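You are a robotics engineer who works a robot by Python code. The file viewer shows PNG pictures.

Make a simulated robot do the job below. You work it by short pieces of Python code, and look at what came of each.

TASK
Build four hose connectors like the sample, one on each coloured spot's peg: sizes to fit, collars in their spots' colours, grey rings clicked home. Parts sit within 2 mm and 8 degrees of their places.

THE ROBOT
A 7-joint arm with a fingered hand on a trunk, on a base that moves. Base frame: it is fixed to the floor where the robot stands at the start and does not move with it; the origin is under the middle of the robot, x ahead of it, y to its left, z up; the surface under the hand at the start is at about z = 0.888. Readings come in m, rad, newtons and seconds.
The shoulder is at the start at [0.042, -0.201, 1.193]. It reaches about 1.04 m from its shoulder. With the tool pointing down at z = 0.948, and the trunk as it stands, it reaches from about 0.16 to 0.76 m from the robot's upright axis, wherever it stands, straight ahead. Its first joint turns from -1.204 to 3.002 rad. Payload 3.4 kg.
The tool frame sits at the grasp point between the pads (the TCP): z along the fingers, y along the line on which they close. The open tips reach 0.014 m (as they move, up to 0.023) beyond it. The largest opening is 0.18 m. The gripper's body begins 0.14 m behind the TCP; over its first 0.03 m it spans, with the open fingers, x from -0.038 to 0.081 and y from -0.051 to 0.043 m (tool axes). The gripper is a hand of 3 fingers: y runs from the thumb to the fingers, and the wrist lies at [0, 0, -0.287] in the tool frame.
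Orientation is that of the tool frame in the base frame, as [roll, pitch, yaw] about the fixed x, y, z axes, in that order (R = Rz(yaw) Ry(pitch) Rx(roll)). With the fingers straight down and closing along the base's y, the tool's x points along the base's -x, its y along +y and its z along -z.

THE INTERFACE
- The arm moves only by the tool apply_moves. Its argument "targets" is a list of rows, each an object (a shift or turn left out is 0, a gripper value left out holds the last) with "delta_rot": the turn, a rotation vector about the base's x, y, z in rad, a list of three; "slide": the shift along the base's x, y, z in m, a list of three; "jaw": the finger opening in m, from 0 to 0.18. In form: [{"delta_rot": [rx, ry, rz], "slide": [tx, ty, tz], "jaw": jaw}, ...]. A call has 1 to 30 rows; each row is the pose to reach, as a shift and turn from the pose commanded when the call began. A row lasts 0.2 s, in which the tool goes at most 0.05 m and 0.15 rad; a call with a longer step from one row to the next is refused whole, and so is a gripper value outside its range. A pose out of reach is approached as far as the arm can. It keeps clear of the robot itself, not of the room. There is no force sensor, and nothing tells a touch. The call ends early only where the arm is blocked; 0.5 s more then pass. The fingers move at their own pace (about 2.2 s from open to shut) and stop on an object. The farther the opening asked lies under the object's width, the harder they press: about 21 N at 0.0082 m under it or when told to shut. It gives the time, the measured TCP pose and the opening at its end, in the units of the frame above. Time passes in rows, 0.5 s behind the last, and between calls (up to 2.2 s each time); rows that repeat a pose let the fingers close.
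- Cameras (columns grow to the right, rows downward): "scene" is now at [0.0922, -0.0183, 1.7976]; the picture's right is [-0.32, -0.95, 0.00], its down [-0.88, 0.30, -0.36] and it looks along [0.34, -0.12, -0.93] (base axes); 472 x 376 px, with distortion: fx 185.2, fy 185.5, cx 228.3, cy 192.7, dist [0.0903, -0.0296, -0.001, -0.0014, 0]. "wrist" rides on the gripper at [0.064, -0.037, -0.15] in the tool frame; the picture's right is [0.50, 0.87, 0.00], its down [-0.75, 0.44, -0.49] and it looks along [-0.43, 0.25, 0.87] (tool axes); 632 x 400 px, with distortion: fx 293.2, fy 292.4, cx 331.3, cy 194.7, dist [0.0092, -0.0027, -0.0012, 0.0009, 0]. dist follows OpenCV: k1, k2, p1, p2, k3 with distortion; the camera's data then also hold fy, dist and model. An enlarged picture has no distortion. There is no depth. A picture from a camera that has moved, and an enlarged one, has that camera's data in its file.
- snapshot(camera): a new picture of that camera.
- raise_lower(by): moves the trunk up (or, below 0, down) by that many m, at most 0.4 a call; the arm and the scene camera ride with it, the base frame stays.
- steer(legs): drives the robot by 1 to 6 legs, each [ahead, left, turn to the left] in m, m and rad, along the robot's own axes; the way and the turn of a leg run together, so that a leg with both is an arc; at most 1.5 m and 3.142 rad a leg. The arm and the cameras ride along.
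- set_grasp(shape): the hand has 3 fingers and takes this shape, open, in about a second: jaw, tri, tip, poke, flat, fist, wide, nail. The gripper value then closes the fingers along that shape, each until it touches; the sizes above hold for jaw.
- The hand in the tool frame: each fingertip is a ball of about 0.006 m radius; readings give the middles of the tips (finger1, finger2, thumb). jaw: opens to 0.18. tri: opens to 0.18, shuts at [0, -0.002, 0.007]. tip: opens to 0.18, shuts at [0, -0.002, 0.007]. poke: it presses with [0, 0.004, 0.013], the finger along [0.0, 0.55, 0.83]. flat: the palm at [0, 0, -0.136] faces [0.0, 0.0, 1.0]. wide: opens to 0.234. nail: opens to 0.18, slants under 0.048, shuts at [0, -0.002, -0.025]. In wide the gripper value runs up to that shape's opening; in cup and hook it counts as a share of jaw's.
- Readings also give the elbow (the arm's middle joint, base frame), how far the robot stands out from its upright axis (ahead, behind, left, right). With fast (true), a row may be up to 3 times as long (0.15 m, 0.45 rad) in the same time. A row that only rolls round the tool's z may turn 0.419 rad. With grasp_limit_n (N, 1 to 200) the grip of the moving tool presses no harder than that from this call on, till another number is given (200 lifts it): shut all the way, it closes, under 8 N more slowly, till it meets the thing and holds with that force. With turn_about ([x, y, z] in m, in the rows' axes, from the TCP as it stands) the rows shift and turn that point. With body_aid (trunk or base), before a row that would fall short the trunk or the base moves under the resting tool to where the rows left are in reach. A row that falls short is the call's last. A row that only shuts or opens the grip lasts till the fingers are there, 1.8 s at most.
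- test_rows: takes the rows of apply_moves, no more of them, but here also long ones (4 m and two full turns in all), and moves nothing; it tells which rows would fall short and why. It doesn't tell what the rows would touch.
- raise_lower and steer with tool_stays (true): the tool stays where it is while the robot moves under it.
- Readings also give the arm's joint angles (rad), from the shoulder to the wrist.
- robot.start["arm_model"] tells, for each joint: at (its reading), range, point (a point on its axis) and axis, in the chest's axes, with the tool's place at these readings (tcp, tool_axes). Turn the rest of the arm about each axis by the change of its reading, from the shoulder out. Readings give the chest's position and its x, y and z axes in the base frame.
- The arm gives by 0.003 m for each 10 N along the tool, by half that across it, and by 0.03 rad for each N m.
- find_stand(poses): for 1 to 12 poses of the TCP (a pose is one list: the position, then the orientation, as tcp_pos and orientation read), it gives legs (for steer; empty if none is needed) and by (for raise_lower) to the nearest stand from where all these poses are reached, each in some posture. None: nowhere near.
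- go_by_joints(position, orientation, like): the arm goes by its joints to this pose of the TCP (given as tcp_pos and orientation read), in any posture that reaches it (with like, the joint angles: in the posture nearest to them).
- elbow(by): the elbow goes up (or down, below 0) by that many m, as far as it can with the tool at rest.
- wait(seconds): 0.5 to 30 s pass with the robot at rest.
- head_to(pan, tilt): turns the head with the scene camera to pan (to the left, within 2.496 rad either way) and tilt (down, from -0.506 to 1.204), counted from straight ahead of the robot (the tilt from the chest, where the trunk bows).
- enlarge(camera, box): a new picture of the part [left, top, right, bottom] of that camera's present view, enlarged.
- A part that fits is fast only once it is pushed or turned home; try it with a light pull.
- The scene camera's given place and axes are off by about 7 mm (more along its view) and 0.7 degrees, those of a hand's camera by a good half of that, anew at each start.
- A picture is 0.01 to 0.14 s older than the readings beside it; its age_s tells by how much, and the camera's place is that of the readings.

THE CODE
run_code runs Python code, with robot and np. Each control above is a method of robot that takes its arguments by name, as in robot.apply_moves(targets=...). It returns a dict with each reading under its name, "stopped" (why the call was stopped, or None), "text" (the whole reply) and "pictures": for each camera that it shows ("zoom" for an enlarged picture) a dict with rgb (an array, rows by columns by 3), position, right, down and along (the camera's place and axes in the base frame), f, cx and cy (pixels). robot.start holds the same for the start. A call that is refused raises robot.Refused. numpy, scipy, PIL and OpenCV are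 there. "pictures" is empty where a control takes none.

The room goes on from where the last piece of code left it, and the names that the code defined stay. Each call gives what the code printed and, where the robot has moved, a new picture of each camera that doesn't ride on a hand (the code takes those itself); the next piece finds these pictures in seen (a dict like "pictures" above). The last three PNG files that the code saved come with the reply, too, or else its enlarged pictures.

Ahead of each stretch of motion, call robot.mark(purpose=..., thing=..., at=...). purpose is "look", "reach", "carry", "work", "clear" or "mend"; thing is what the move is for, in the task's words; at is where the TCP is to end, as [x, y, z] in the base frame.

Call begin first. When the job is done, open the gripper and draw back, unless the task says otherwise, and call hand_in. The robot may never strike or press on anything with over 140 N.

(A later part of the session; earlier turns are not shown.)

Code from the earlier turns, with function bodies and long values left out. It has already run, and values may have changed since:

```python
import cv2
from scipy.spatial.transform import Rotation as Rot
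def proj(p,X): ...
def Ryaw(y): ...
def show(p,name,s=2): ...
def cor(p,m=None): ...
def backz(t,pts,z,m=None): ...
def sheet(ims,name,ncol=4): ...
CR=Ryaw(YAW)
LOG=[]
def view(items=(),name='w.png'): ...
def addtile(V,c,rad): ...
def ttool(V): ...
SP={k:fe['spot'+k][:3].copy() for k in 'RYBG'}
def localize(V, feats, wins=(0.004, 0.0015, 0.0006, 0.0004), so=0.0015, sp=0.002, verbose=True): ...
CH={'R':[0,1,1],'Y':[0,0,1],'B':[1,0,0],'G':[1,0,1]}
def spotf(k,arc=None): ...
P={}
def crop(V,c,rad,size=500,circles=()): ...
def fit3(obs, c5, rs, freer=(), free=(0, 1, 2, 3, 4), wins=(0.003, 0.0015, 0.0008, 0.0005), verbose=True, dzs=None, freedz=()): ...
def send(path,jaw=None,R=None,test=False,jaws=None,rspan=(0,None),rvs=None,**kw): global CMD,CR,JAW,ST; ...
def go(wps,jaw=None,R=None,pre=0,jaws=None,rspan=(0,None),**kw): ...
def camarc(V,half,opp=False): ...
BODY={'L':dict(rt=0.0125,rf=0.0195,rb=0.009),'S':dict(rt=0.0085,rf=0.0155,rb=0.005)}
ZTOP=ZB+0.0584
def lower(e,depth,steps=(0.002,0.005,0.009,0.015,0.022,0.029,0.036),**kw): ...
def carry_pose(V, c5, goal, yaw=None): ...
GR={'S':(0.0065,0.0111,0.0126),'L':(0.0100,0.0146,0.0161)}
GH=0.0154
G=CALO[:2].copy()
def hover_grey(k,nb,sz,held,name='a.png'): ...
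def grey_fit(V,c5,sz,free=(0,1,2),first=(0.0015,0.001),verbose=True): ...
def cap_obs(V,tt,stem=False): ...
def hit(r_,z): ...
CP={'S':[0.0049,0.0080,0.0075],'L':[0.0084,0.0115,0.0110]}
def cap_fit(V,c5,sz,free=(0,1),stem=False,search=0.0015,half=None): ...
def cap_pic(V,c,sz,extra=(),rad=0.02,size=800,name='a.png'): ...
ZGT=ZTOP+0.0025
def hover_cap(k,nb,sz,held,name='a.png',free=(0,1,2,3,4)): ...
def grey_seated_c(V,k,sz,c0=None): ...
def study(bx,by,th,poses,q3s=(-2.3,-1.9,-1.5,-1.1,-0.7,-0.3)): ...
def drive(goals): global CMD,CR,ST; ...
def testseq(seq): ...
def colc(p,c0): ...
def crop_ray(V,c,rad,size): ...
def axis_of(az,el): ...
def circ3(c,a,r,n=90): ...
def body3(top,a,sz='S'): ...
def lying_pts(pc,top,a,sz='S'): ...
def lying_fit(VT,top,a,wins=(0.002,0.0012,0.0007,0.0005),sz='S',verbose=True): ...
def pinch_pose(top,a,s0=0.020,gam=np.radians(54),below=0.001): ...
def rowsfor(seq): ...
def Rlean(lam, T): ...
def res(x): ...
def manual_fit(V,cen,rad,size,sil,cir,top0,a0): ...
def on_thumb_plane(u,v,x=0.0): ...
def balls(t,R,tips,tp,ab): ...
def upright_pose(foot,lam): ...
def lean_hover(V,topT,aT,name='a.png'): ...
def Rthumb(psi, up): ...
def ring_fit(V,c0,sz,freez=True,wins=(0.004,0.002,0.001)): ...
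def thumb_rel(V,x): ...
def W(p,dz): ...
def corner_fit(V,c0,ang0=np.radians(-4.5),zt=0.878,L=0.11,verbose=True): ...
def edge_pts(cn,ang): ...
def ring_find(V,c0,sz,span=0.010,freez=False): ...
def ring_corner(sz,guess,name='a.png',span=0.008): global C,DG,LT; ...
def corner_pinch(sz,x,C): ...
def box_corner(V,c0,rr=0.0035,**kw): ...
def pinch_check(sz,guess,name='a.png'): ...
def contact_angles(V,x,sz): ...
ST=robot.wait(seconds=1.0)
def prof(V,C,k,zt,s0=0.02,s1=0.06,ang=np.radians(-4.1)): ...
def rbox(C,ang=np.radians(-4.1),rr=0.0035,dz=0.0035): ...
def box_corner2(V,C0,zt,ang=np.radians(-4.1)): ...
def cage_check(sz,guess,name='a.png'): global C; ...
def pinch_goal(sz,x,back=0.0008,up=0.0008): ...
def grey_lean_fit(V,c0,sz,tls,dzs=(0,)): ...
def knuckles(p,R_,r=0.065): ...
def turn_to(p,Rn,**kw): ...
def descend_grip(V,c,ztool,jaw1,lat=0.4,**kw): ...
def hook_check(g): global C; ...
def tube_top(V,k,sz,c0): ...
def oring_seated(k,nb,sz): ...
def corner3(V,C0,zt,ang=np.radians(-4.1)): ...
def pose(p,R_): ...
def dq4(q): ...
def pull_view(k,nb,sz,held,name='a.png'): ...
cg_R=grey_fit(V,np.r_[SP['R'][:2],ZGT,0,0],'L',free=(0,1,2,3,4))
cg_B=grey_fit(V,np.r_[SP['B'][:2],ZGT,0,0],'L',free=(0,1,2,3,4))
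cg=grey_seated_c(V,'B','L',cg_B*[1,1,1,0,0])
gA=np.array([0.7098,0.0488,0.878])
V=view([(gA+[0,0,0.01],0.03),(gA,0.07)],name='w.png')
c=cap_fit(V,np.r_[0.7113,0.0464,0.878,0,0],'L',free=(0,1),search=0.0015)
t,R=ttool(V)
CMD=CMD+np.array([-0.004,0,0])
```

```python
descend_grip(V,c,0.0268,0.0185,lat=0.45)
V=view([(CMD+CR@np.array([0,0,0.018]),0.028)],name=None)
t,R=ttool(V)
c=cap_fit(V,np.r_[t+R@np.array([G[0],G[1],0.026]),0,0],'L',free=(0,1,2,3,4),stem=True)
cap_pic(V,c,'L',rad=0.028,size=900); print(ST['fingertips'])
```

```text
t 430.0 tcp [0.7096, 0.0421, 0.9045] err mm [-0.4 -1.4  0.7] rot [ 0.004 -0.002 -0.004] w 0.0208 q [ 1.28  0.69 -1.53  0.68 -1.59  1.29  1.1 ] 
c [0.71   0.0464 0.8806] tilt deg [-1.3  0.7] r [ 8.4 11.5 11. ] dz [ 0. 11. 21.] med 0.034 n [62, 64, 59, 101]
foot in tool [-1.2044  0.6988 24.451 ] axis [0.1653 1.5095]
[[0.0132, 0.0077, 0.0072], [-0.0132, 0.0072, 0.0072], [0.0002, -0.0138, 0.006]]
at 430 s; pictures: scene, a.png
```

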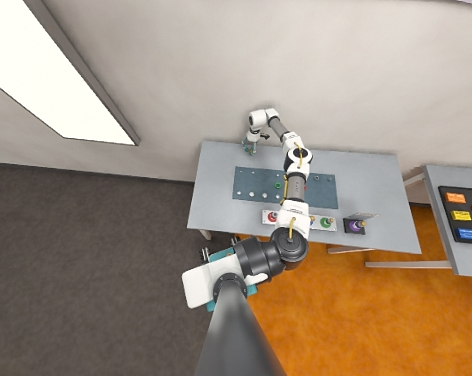

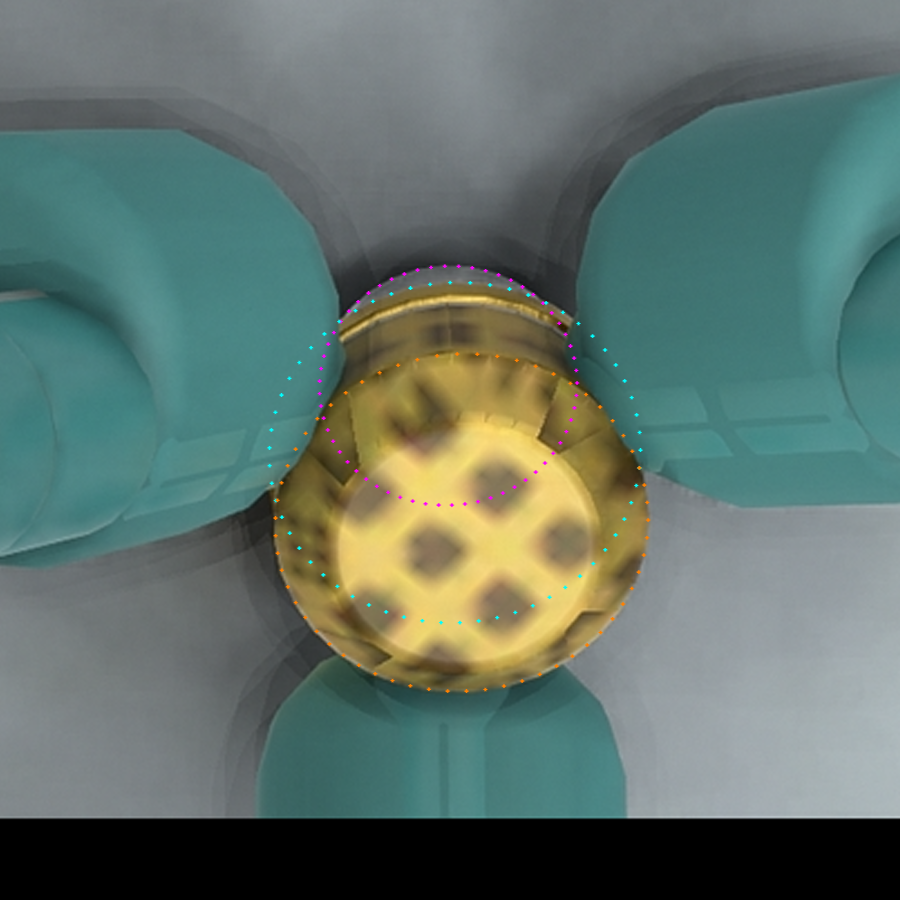

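```python
t,R=ttool(V); held=R.T@(c[:3]-t)
p,Rn=carry_pose(V,c,np.r_[cg_R[:2],ZGT+0.0065]); print(p)
robot.mark(purpose='carry',thing='large brass cap to the red connector',at=[float(a) for a in p-[0,0,0.015]])
go([CMD+[-0.003,0,0.045],[0.55,0.0,0.985],np.r_[p[:2]+[0.05,0.012],1.003],p+[0,0,0.011],p],R=Rn,rspan=(2,-3),rc=0.035)
V,c,e=hover_cap('R',None,'L',held,free=(0,1,2,3,4))
cg=grey_seated_c(V,'R','L',np.r_[cg_R[:2],ZGT+0.0004,0,0]); print('foot - grey',(c[:3]-cg[:3])*1000)
```

```text
[ 0.2534 -0.0823  0.9906]
t 434.5 tcp [0.2537, -0.0841, 0.9898] err mm [ 0.3 -1.8 -0.8] rot [ 0.006 -0.001  0.001] w 0.0213 q [ 1.28  1.84 -1.71  2.41 -1.82  1.23  1.72] 
dpose [-0.18 -0.99  1.08 -0.1   0.06  0.  ] sd [0.37 0.37 0.66 1.47 1.47 1.5 ] [(120, 0.043)]
tool [ 0.2537 -0.0831  0.9901] cmd [ 0.2534 -0.0823  0.9906]
c [ 0.2536 -0.0813  0.9654] tilt deg [0.  0.3] r [ 8.4 11.5 11. ] dz [ 0. 11. 21.] med 0.035 n [65, 56, 69, 87]
foot in tool [-1.1335  0.5536 24.7635] axis [-0.4055  1.8407]
flange-peg [0.5463 0.0329]
cap foot - grey top [ 0.3772 -0.9541  5.6873]
grey-peg [0.4613 0.1009]
foot - grey [ 0.4622 -1.0222  5.2873]
at 435 s; pictures: scene, w.png, a.png
```

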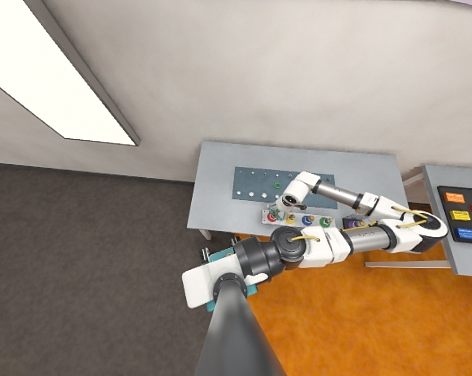

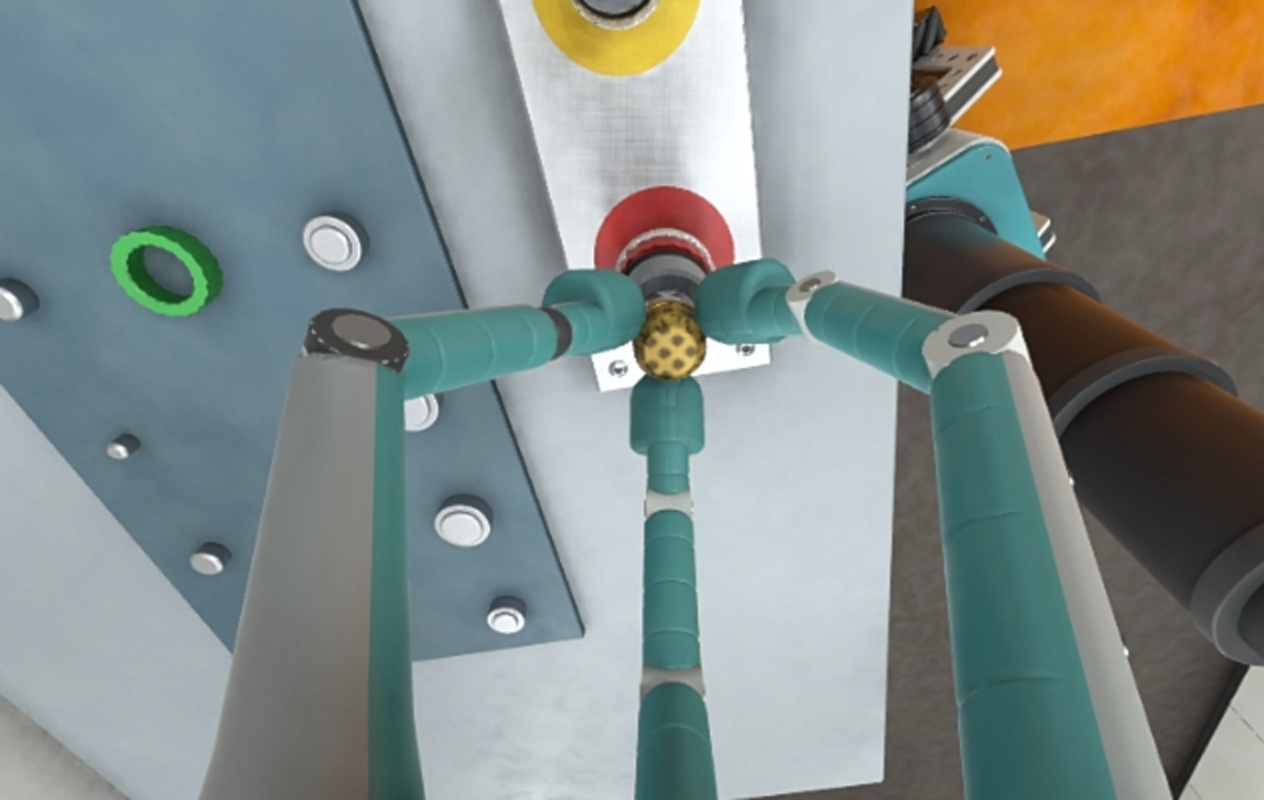

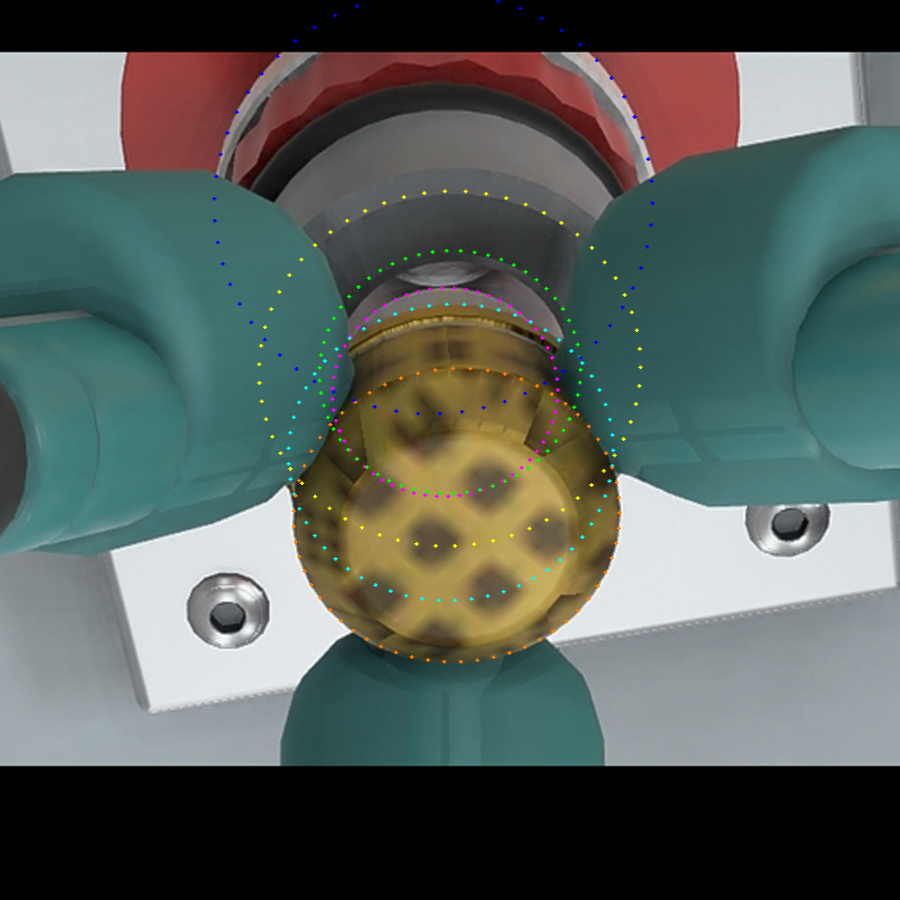

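```python
ee=(c[:3]-cg[:3])*0.85; c0=CMD.copy()
send([c0+[-ee[0]*0.7,-ee[1]*0.7,-0.0014],c0+[-ee[0],-ee[1],-0.003]])
V,c,e=hover_cap('R',None,'L',held,free=(0,1,2,3,4))
cg=grey_seated_c(V,'R','L',np.r_[cg_R[:2],ZGT+0.0004,0,0]); print('foot - grey',(c[:3]-cg[:3])*1000)
```

```text
t 435.2 tcp [0.255, -0.0817, 0.9877] err mm [ 2.  -0.2  0.1] rot [ 0.005 -0.002 -0.002] w 0.0213 q [ 1.28  1.83 -1.72  2.41 -1.82  1.22  1.73] 
dpose [-0.21 -1.15  0.46 -0.13  0.03 -0.  ] sd [0.37 0.37 0.63 1.47 1.47 1.5 ] [(120, 0.045)]
tool [ 0.2532 -0.082   0.9884] cmd [ 0.253  -0.0815  0.9876]
c [ 0.2531 -0.0802  0.9635] tilt deg [-0.   0.5] r [ 8.4 11.5 11. ] dz [ 0. 11. 21.] med 0.035 n [65, 57, 72, 86]
foot in tool [-1.102   0.5985 24.8858] axis [-0.5275  1.9854]
flange-peg [0.541  0.0923]
cap foot - grey top [-0.1875  0.0969  3.8092]
grey-peg [0.4271 0.2002]
foot - grey [-0.0736 -0.0109  3.4092]
at 435 s; pictures: scene, w.png, a.png
```

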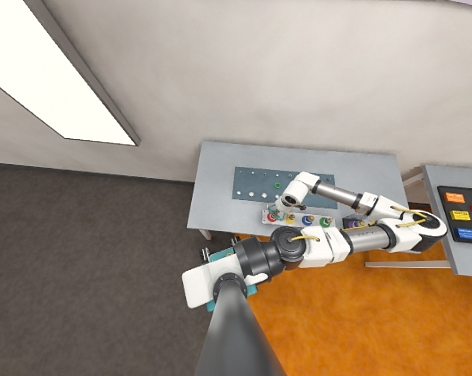

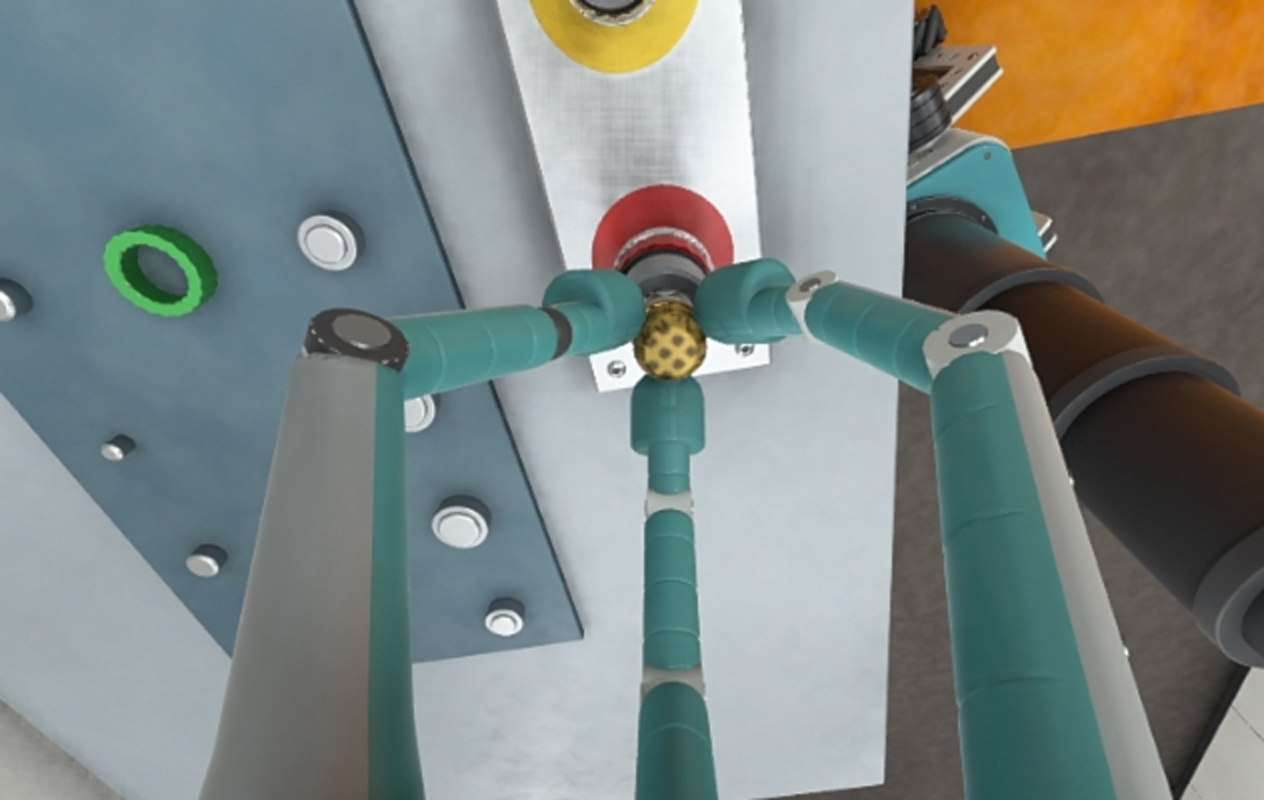

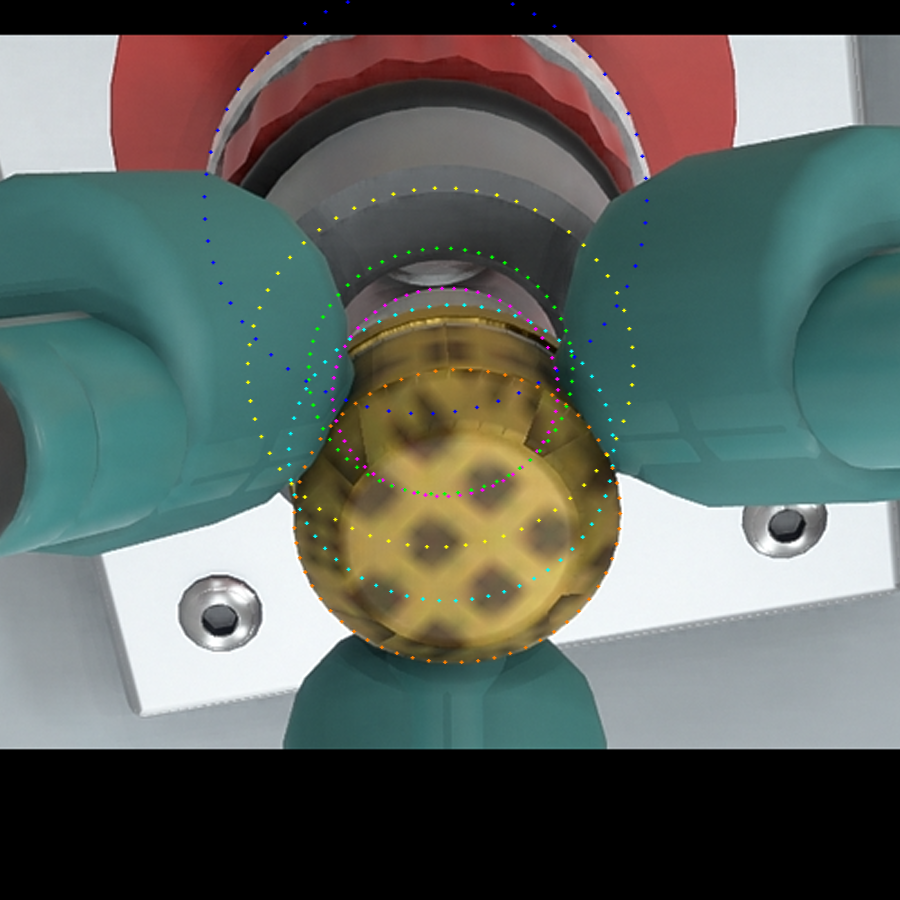

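```python
lower(np.zeros(3),0.0124)
V,c,e=hover_cap('R',None,'L',held,free=(0,1,2))
```

```text
t 436.6 tcp [0.2545, -0.0805, 0.9741] err mm [ 1.5  1.  -1.1] rot [ 0.004 -0.001  0.002] w 0.0213 q [ 1.26  1.81 -1.74  2.4  -1.86  1.19  1.74] 
dpose [ 0.36 -2.21  1.08 -0.25 -0.02 -0.03] sd [0.35 0.35 0.61 1.48 1.48 1.5 ] [(120, 0.041)]
tool [ 0.2527 -0.0809  0.9752] cmd [ 0.253  -0.0815  0.9752]
c [ 0.2526 -0.079   0.9502] tilt deg [0. 0.] r [ 8.4 11.5 11. ] dz [ 0. 11. 21.] med 0.031 n [65, 56, 70, 21]
foot in tool [-1.2477  0.7013 25.0036] axis [-0.1428  1.6811]
flange-peg [0.4293 0.1799]
cap foot - grey top [-0.5849  1.2515 -9.4569]
at 437 s; pictures: scene, w.png, a.png
```

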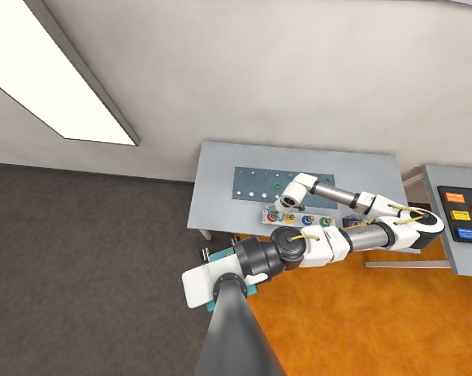

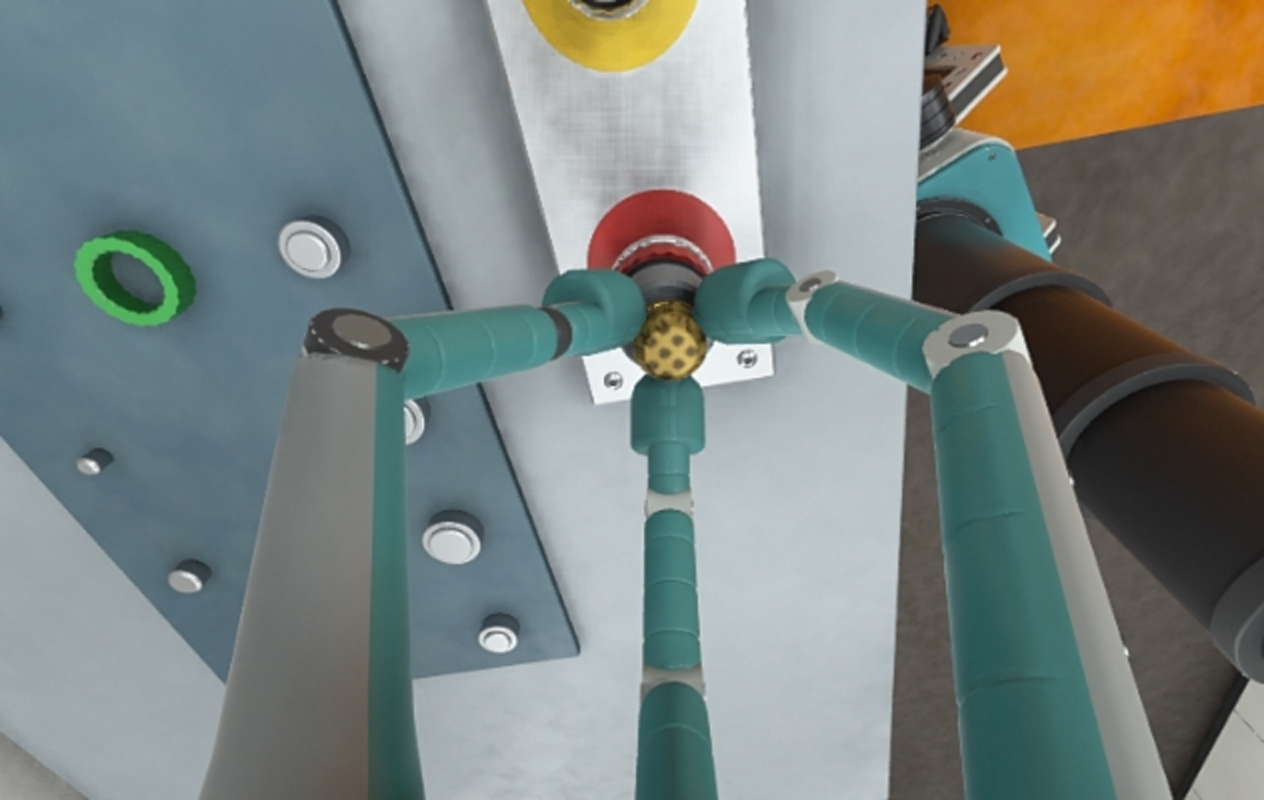

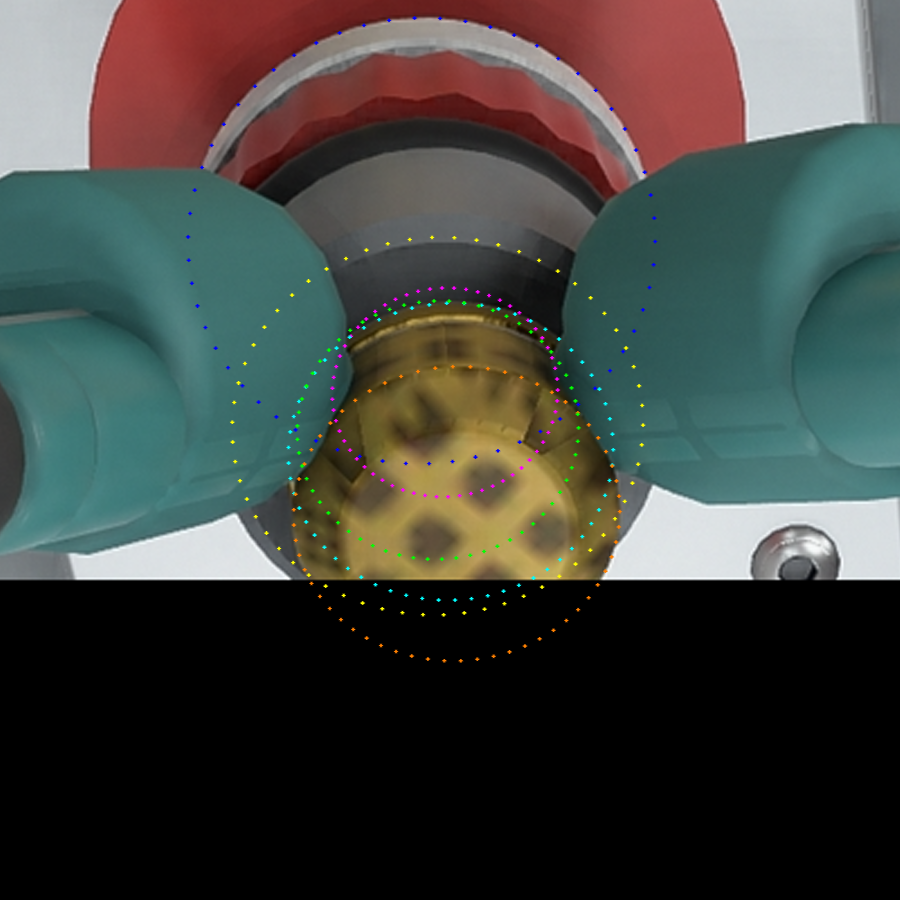

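```python
robot.mark(purpose='clear',thing='large brass cap on the red connector',at=[float(a) for a in CMD])
send([CMD.copy()],jaw=0.04)
V=view([(SP['R']+[0,0,0.055],0.038),(SP['R'],0.04)],name=None)
localize(V,[(SP['R'],0.030,dict(pol=1,chan=CH['R'],arc=camarc(V,100)),0.0003)])
cg=grey_seated_c(V,'R','L',np.r_[cg_R[:2],ZGT+0.0004,0,0])
c=cap_fit(V,np.r_[cg[:2],ZGT-0.0106,0,0],'L',free=(0,1))
print('cap - grey',(c[:2]-cg[:2])*1000)
cap_pic(V,c,'L',[(np.r_[cg[:2],ZGT+0.0004],GR['L'][1]),(np.r_[cg[:2],ZTOP-0.0347],BODY['L']['rf'])],rad=0.036,size=900)
```

```text
t 437.8 tcp [0.2543, -0.0805, 0.9741] err mm [ 1.3  1.  -1.1] rot [ 0.005 -0.002 -0.002] w 0.0398 q [ 1.26  1.81 -1.74  2.4  -1.86  1.19  1.75] 
dpose [ 0.39 -2.23  1.02 -0.26 -0.06 -0.04] sd [0.35 0.36 0.74 1.48 1.48 1.5 ] [(97, 0.042)]
grey-peg [0.4812 0.1036]
c [ 0.2528 -0.0799  0.9491] tilt deg [0. 0.] r [ 8.4 11.5 11. ] dz [ 0. 11. 21.] med 0.092 n [35, 119, 70]
foot in tool [-0.9053 -0.1576 26.0469] axis [-0.1392  1.6764]
cap - grey [-0.4369  0.4731]
at 438 s; pictures: scene, a.png
```

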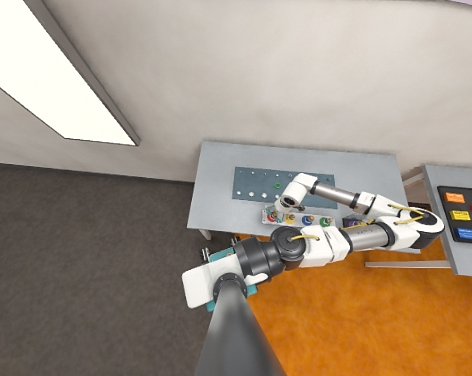

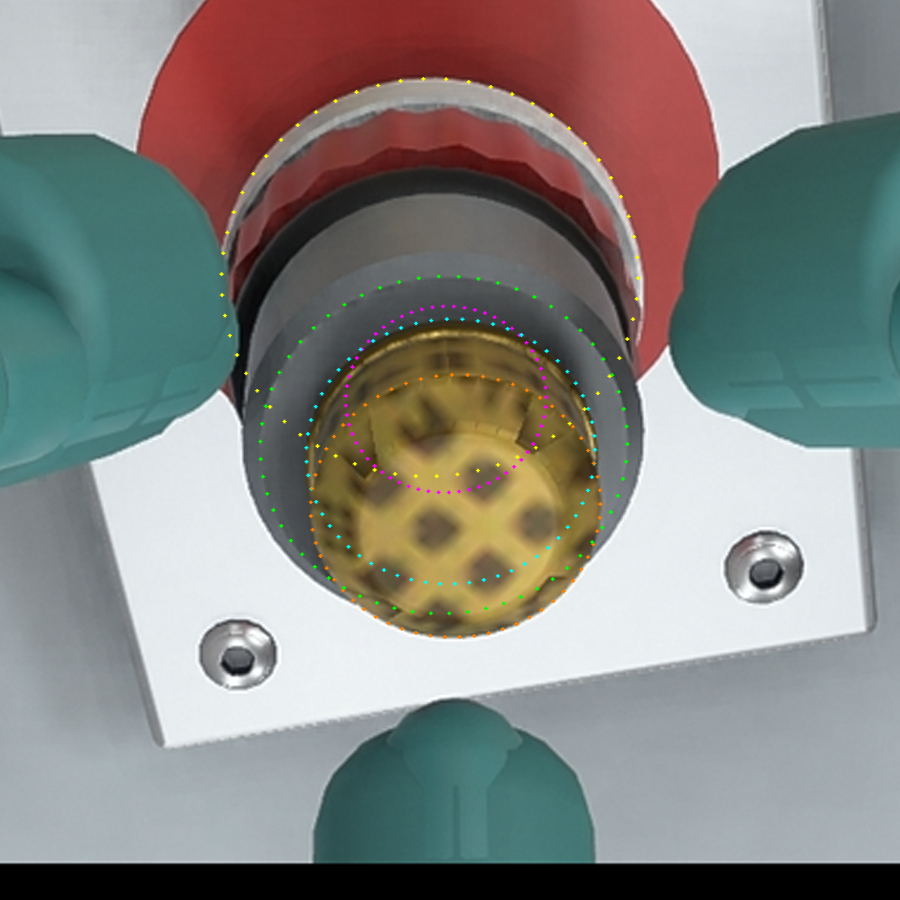

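```python
mask=np.zeros((800,1264),np.uint8)
for poly in ([(180,800),(250,300),(500,240),(620,245),(620,340),(390,400),(425,800)],[(620,385),(715,385),(725,800),(630,800)],[(715,240),(840,235),(1085,300),(1200,800),(960,800),(950,390),(715,340)]):
    cv2.fillPoly(mask,[np.array(poly)],1)
mask=cv2.dilate(mask,np.ones((31,31),np.uint8))
pc0=cor(V['full']); t0,R0=ttool(V); best=[]
pts=np.array([np.r_[SP[k][:2],z] for k in 'RYBG' for z in (0.905,0.93,0.955,0.975)])
for px in np.arange(0.34,0.52,0.02):
  for py in np.arange(-0.32,0.05,0.02):
    for pz in (1.04,1.07,1.10):
      for yaw in np.arange(0.2,2.5,0.15):
        Rn=Ryaw(yaw); X=t0+(R0@Rn.T@(pts-[px,py,pz]).T).T
        if ((X-pc0['position'])@pc0['along']).min()<0.05: continue
        uv=proj(pc0,X)*2
        if uv.min()<30 or uv[:,0].max()>1234 or uv[:,1].max()>770: continue
        if mask[uv[:,1].astype(int),uv[:,0].astype(int)].any(): continue
        ln=min(np.linalg.norm(uv[4*i]-uv[4*i+3]) for i in range(4))
        best.append((ln-20*abs(yaw-0.8)-100*np.hypot(px-0.25,py+0.08),ln,px,py,pz,yaw))
best.sort(reverse=True); print(np.round(best[:8],2))
```

```text
[[31.3  93.13  0.48 -0.3   1.04  2.3 ]
 [19.32 81.15  0.48 -0.3   1.07  2.3 ]
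 [19.19 79.84  0.46 -0.26  1.07  2.45]
 [ 9.32 69.98  0.46 -0.26  1.1   2.45]
 [ 9.21 64.21  0.4  -0.28  1.1   2.3 ]
 [ 9.16 68.34  0.44 -0.26  1.1   2.45]]
at 438 s; pictures: none, as the robot has not moved
```

```python
robot.mark(purpose='clear',thing='the four hose connectors',at=[0.48,-0.30,1.04])
go([CMD+[0.001,0,0.03],[0.32,-0.10,1.012],[0.48,-0.30,1.04]],R=Ryaw(2.3),rspan=(3,None),rc=0.012,vmax=0.026,acc=0.008)
V=view([(np.r_[SP[k][:2],0.94],0.05) for k in 'RYBG'],name='w.png')
ims=[crop(V,np.r_[SP[k][:2],0.94],0.05,480) for k in 'RYBG']
sheet(ims,'a.png',4)
z=robot.enlarge(camera='scene',box=[180,135,430,262])['pictures']['zoom']; show(z,'s.png')
```

```text
t 442.5 tcp [0.4804, -0.2989, 1.0402] err mm [0.4 1.1 0.2] rot [ 0.004  0.009 -0.006] w 0.0402 q [ 1.28  1.74 -1.48  1.5  -1.5   1.38 -0.61]
at 443 s; pictures: scene, w.png, a.png, s.png
```

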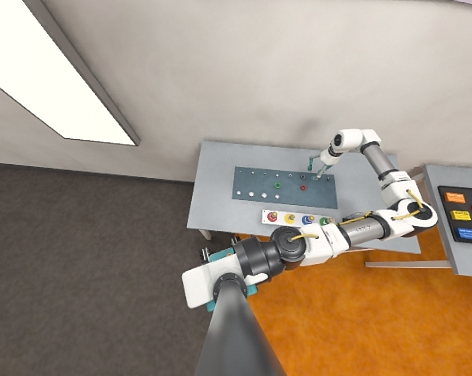

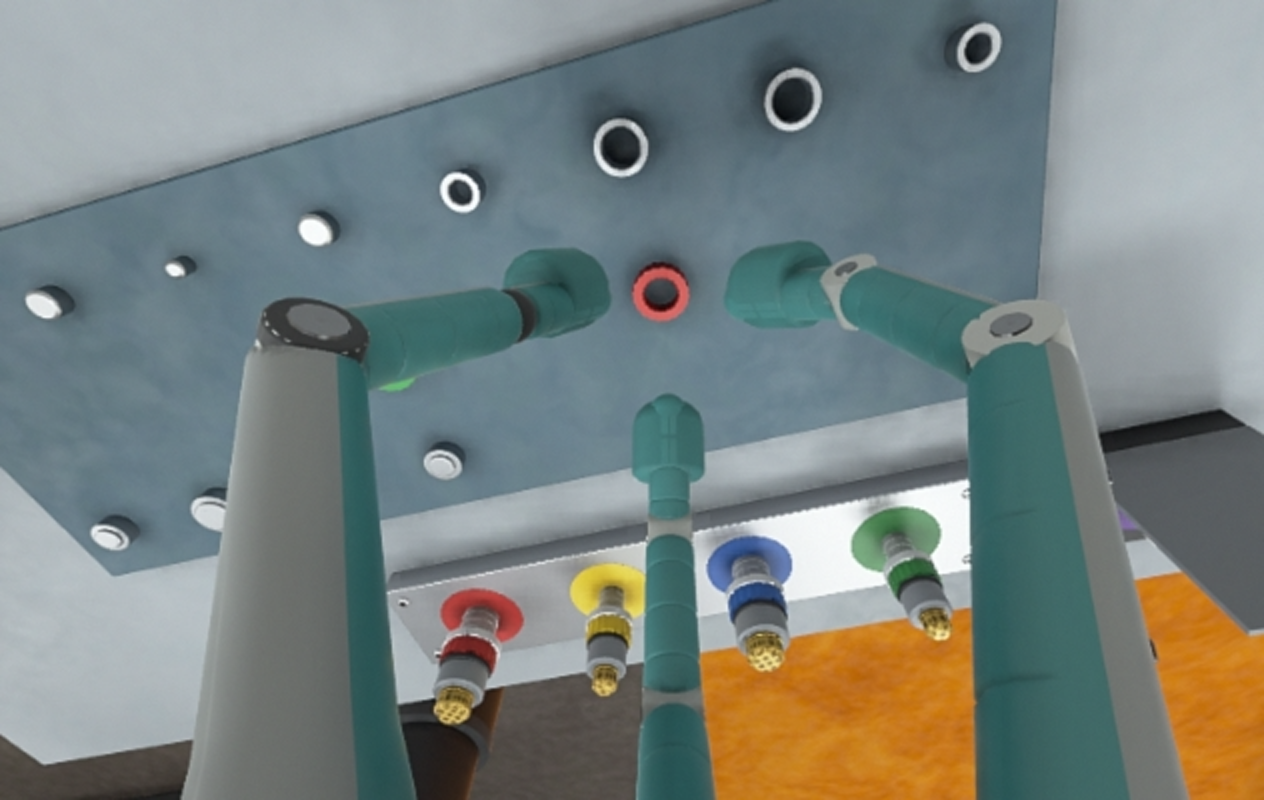

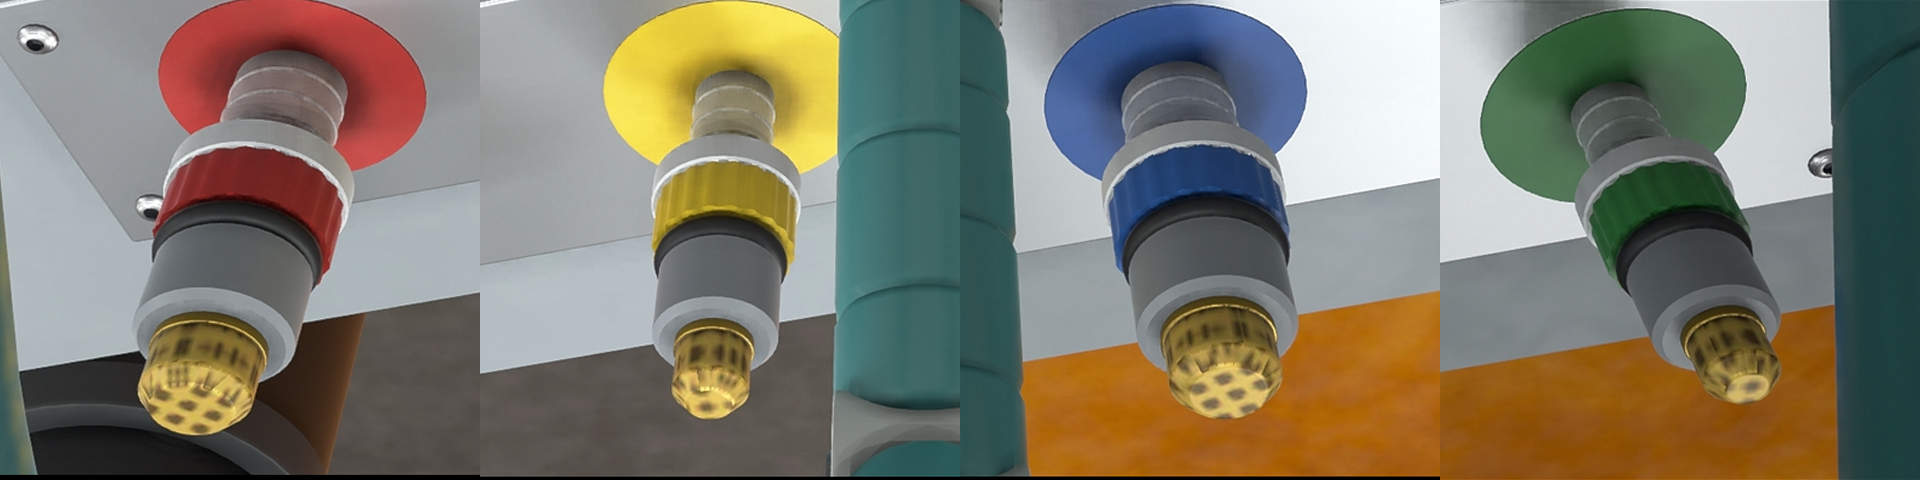

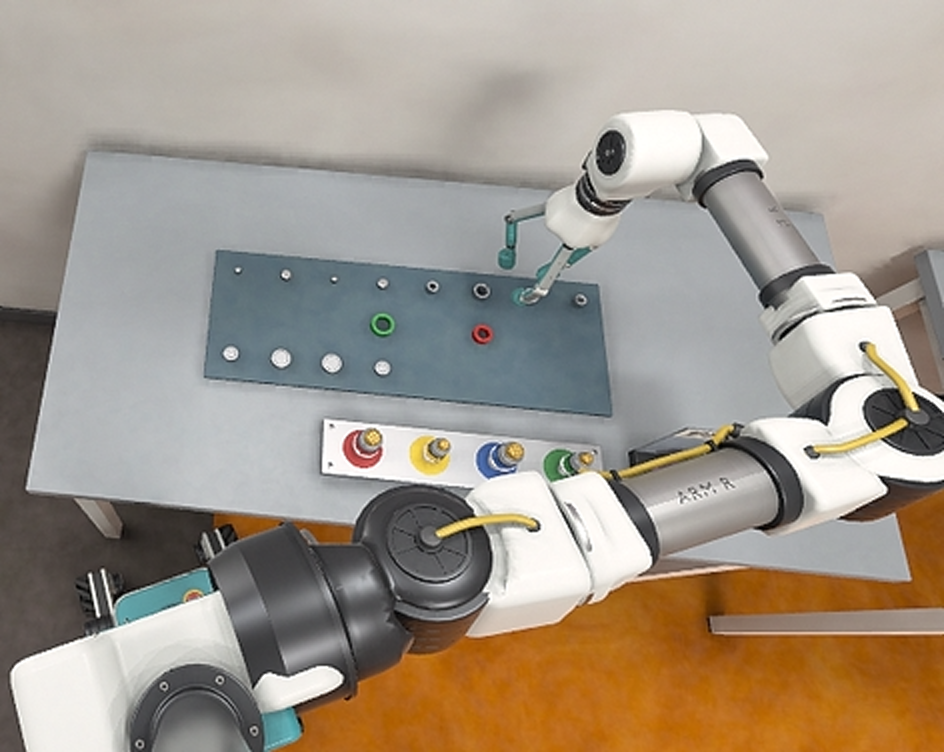

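```python
ims=[]
for i,(k,sz) in enumerate(zip('RYBG','LSLS')):
    Vk={'st':V['st'],'full':dict(V['full']),'tiles':[]}
    addtile(Vk,np.r_[SP[k][:2],0.935],0.056)
    # put the nominal stack on the spot as this picture shows it
    tt=Vk['tiles'][0]; ca=camarc(Vk,60)
    s,_,_=fit3([(tt,0,0,dict(arc=camarc(Vk,110),pol=1,chan=CH[k]))],np.r_[SP[k],0,0],[0.030],dzs=[0],free=(0,1),wins=(0.004,0.002,0.001,0.0006),verbose=False)
    g,_,_=fit3([(tt,0,0,dict(arc=camarc(Vk,70))),(tt,1,1,dict(arc=camarc(Vk,60))),(tt,1,2,dict(arc=camarc(Vk,60)))],np.r_[s[:2],ZGT+0.0004,0,0],[GR[sz][1],GR[sz][2]],dzs=[0,-0.0015,-GH],free=(0,1),wins=(0.001,0.0006,0.0004),verbose=False)
    print(k,'spot - map',np.round((s[:2]-SP[k][:2])*1000,1),'grey at seated height - spot',np.round((g[:2]-s[:2])*1000,1))
    o=s[:2]
    im=crop(Vk,np.r_[o,0.94],0.048,620,[(np.r_[o,ZTOP-0.0347],BODY[sz]['rf']),(np.r_[o,ZGT+0.0004],GR[sz][1]),(np.r_[o,ZGT+0.0004-GH],GR[sz][2]),(np.r_[o,ZGT+0.0004],CP[sz][1]),(np.r_[o,ZGT+0.0104],CP[sz][2]),(np.r_[o,SP[k][2]],0.030)])
    ims.append(im[::-1,::-1].copy())
sheet(ims,'a.png',2)
print('red spare',backz(V['full'],np.array([[661/2,294/2]]),0.898),P['redS'])
sc=robot.enlarge(camera='scene',box=[255,170,325,215])['pictures']['zoom']; show(sc,'s.png')
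```

```text
R spot - map [-3.4  1.5] grey at seated height - spot [-0.3  0.5]
Y spot - map [-3.1  1. ] grey at seated height - spot [-1.5  0.4]
B spot - map [-3.2  0.5] grey at seated height - spot [-0.3 -0.4]
G spot - map [-3.   0.2] grey at seated height - spot [-1.1  0.2]
red spare [[ 0.4461 -0.2852  0.898 ]] [ 0.4523 -0.2878  0.8895]
at 443 s; pictures: a.png, s.png
```

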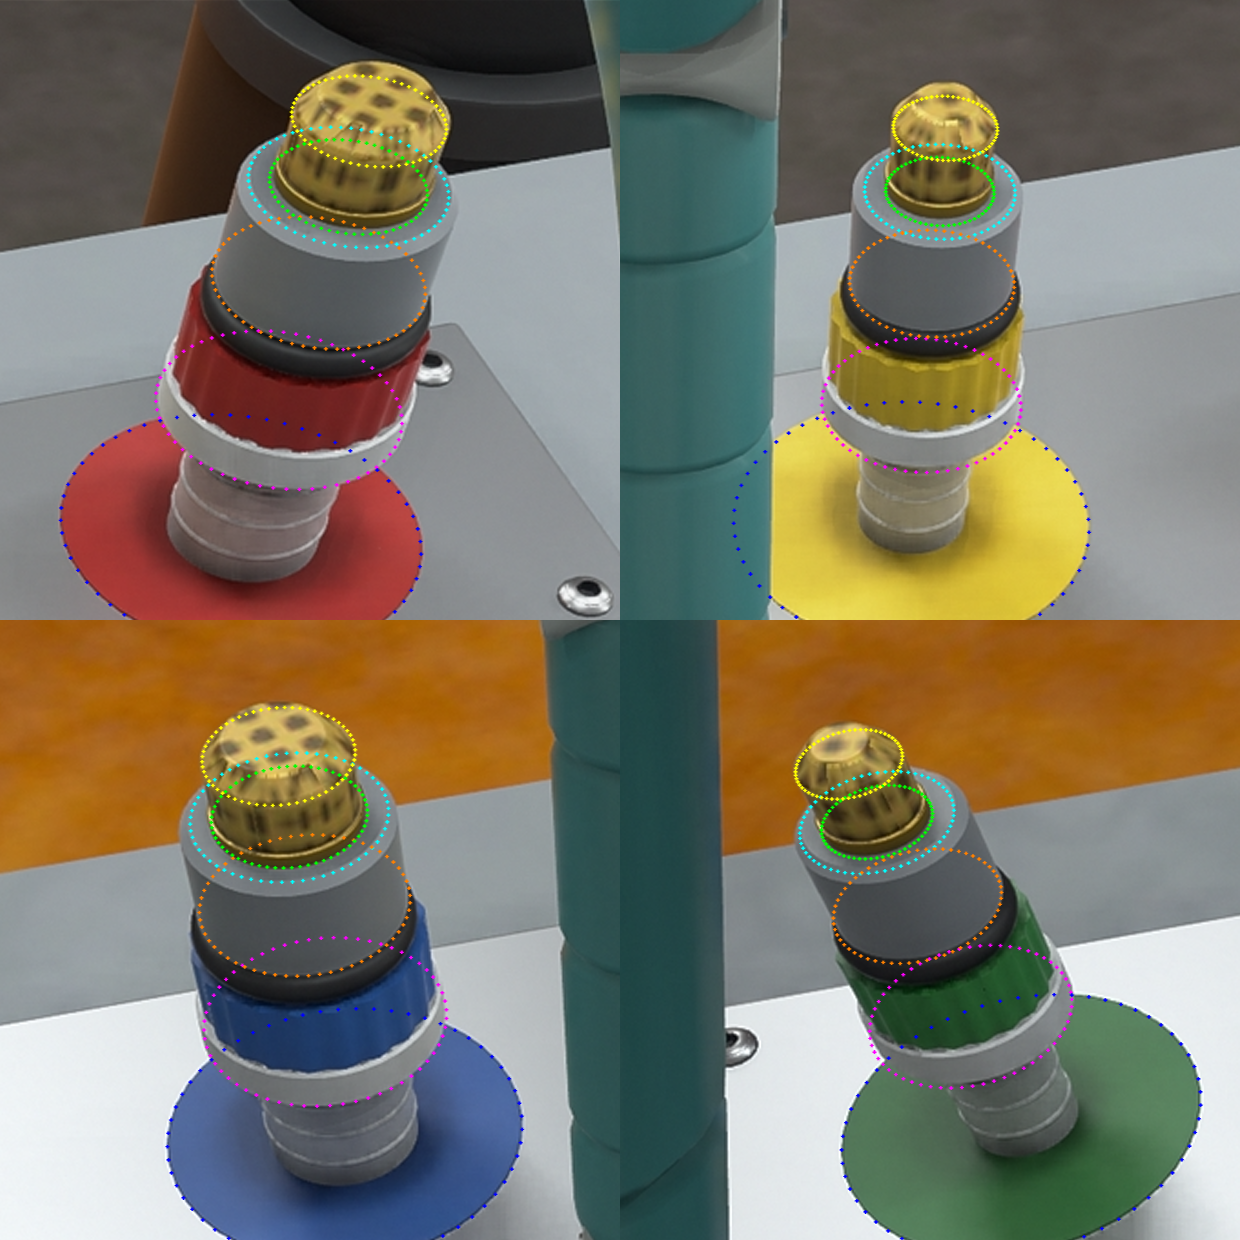

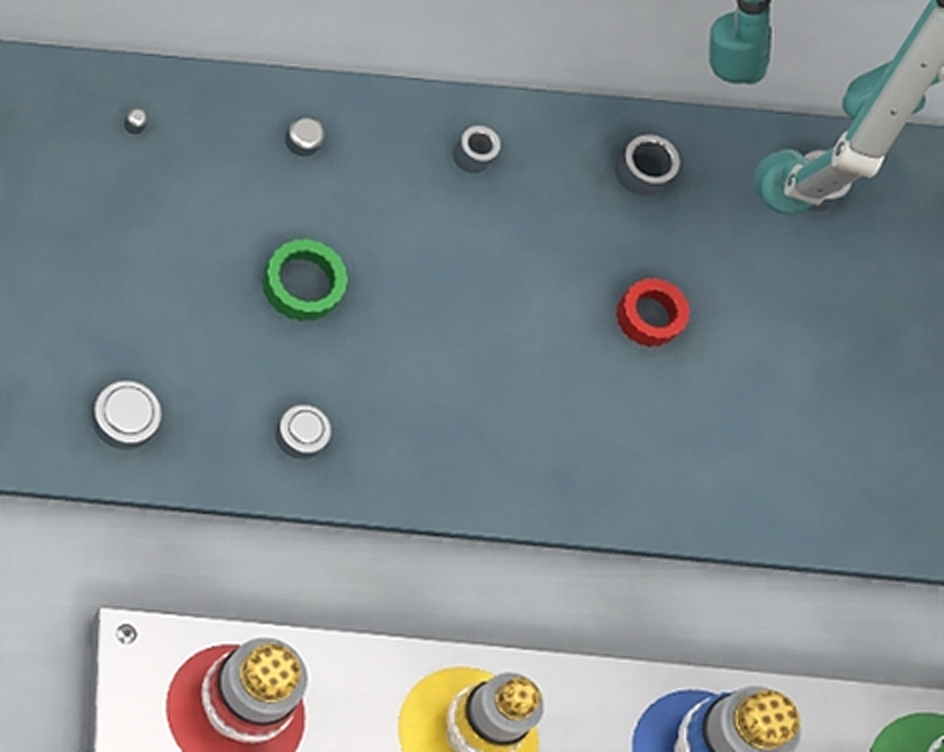

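```python
for i,(cm,s) in enumerate(LOG):
    if np.hypot(cm[0]-SP['G'][0],cm[1]-SP['G'][1])<0.02: print(i,s['time_s'],'cmd z',round(cm[2],4),'tcp z',s['tcp_pos'][2],'w',s['width'])
print([ (s['time_s'],s.get('stopped')) for cm,s in LOG if s.get('stopped')])
```

```text
17 43.5 cmd z 0.973 tcp z 0.972 w 0.0171
18 44.6 cmd z 0.9692 tcp z 0.9703 w 0.0164
19 46.2 cmd z 0.9452 tcp z 0.946 w 0.0165
20 47.5 cmd z 0.9452 tcp z 0.9457 w 0.0352
23 57.6 cmd z 0.978 tcp z 0.9777 w 0.0292
24 59.6 cmd z 0.9439 tcp z 0.9446 w 0.0293
25 61.0 cmd z 0.9439 tcp z 0.9445 w 0.0449
49 103.8 cmd z 0.9754 tcp z 0.9774 w 0.0296
50 105.5 cmd z 0.9555 tcp z 0.9577 w 0.0302
51 106.3 cmd z 0.9555 tcp z 0.9576 w 0.0413
54 117.7 cmd z 0.9795 tcp z 0.9782 w 0.0227
55 118.8 cmd z 0.9764 tcp z 0.9762 w 0.0222
56 120.1 cmd z 0.9618 tcp z 0.9622 w 0.0223
57 121.1 cmd z 0.9543 tcp z 0.9601 w 0.023
58 122.3 cmd z 0.9635 tcp z 0.9628 w 0.0218
59 124.3 cmd z 0.9598 tcp z 0.9603 w 0.04
63 134.7 cmd z 0.9917 tcp z 0.9917 w 0.0188
64 135.4 cmd z 0.9882 tcp z 0.9886 w 0.0188
65 136.7 cmd z 0.9754 tcp z 0.9766 w 0.0188
66 138.4 cmd z 0.9764 tcp z 0.9758 w 0.0317
[]
at 443 s; pictures: none, as the robot has not moved
```

Request:
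hand_in()

```text
Handed in.
```

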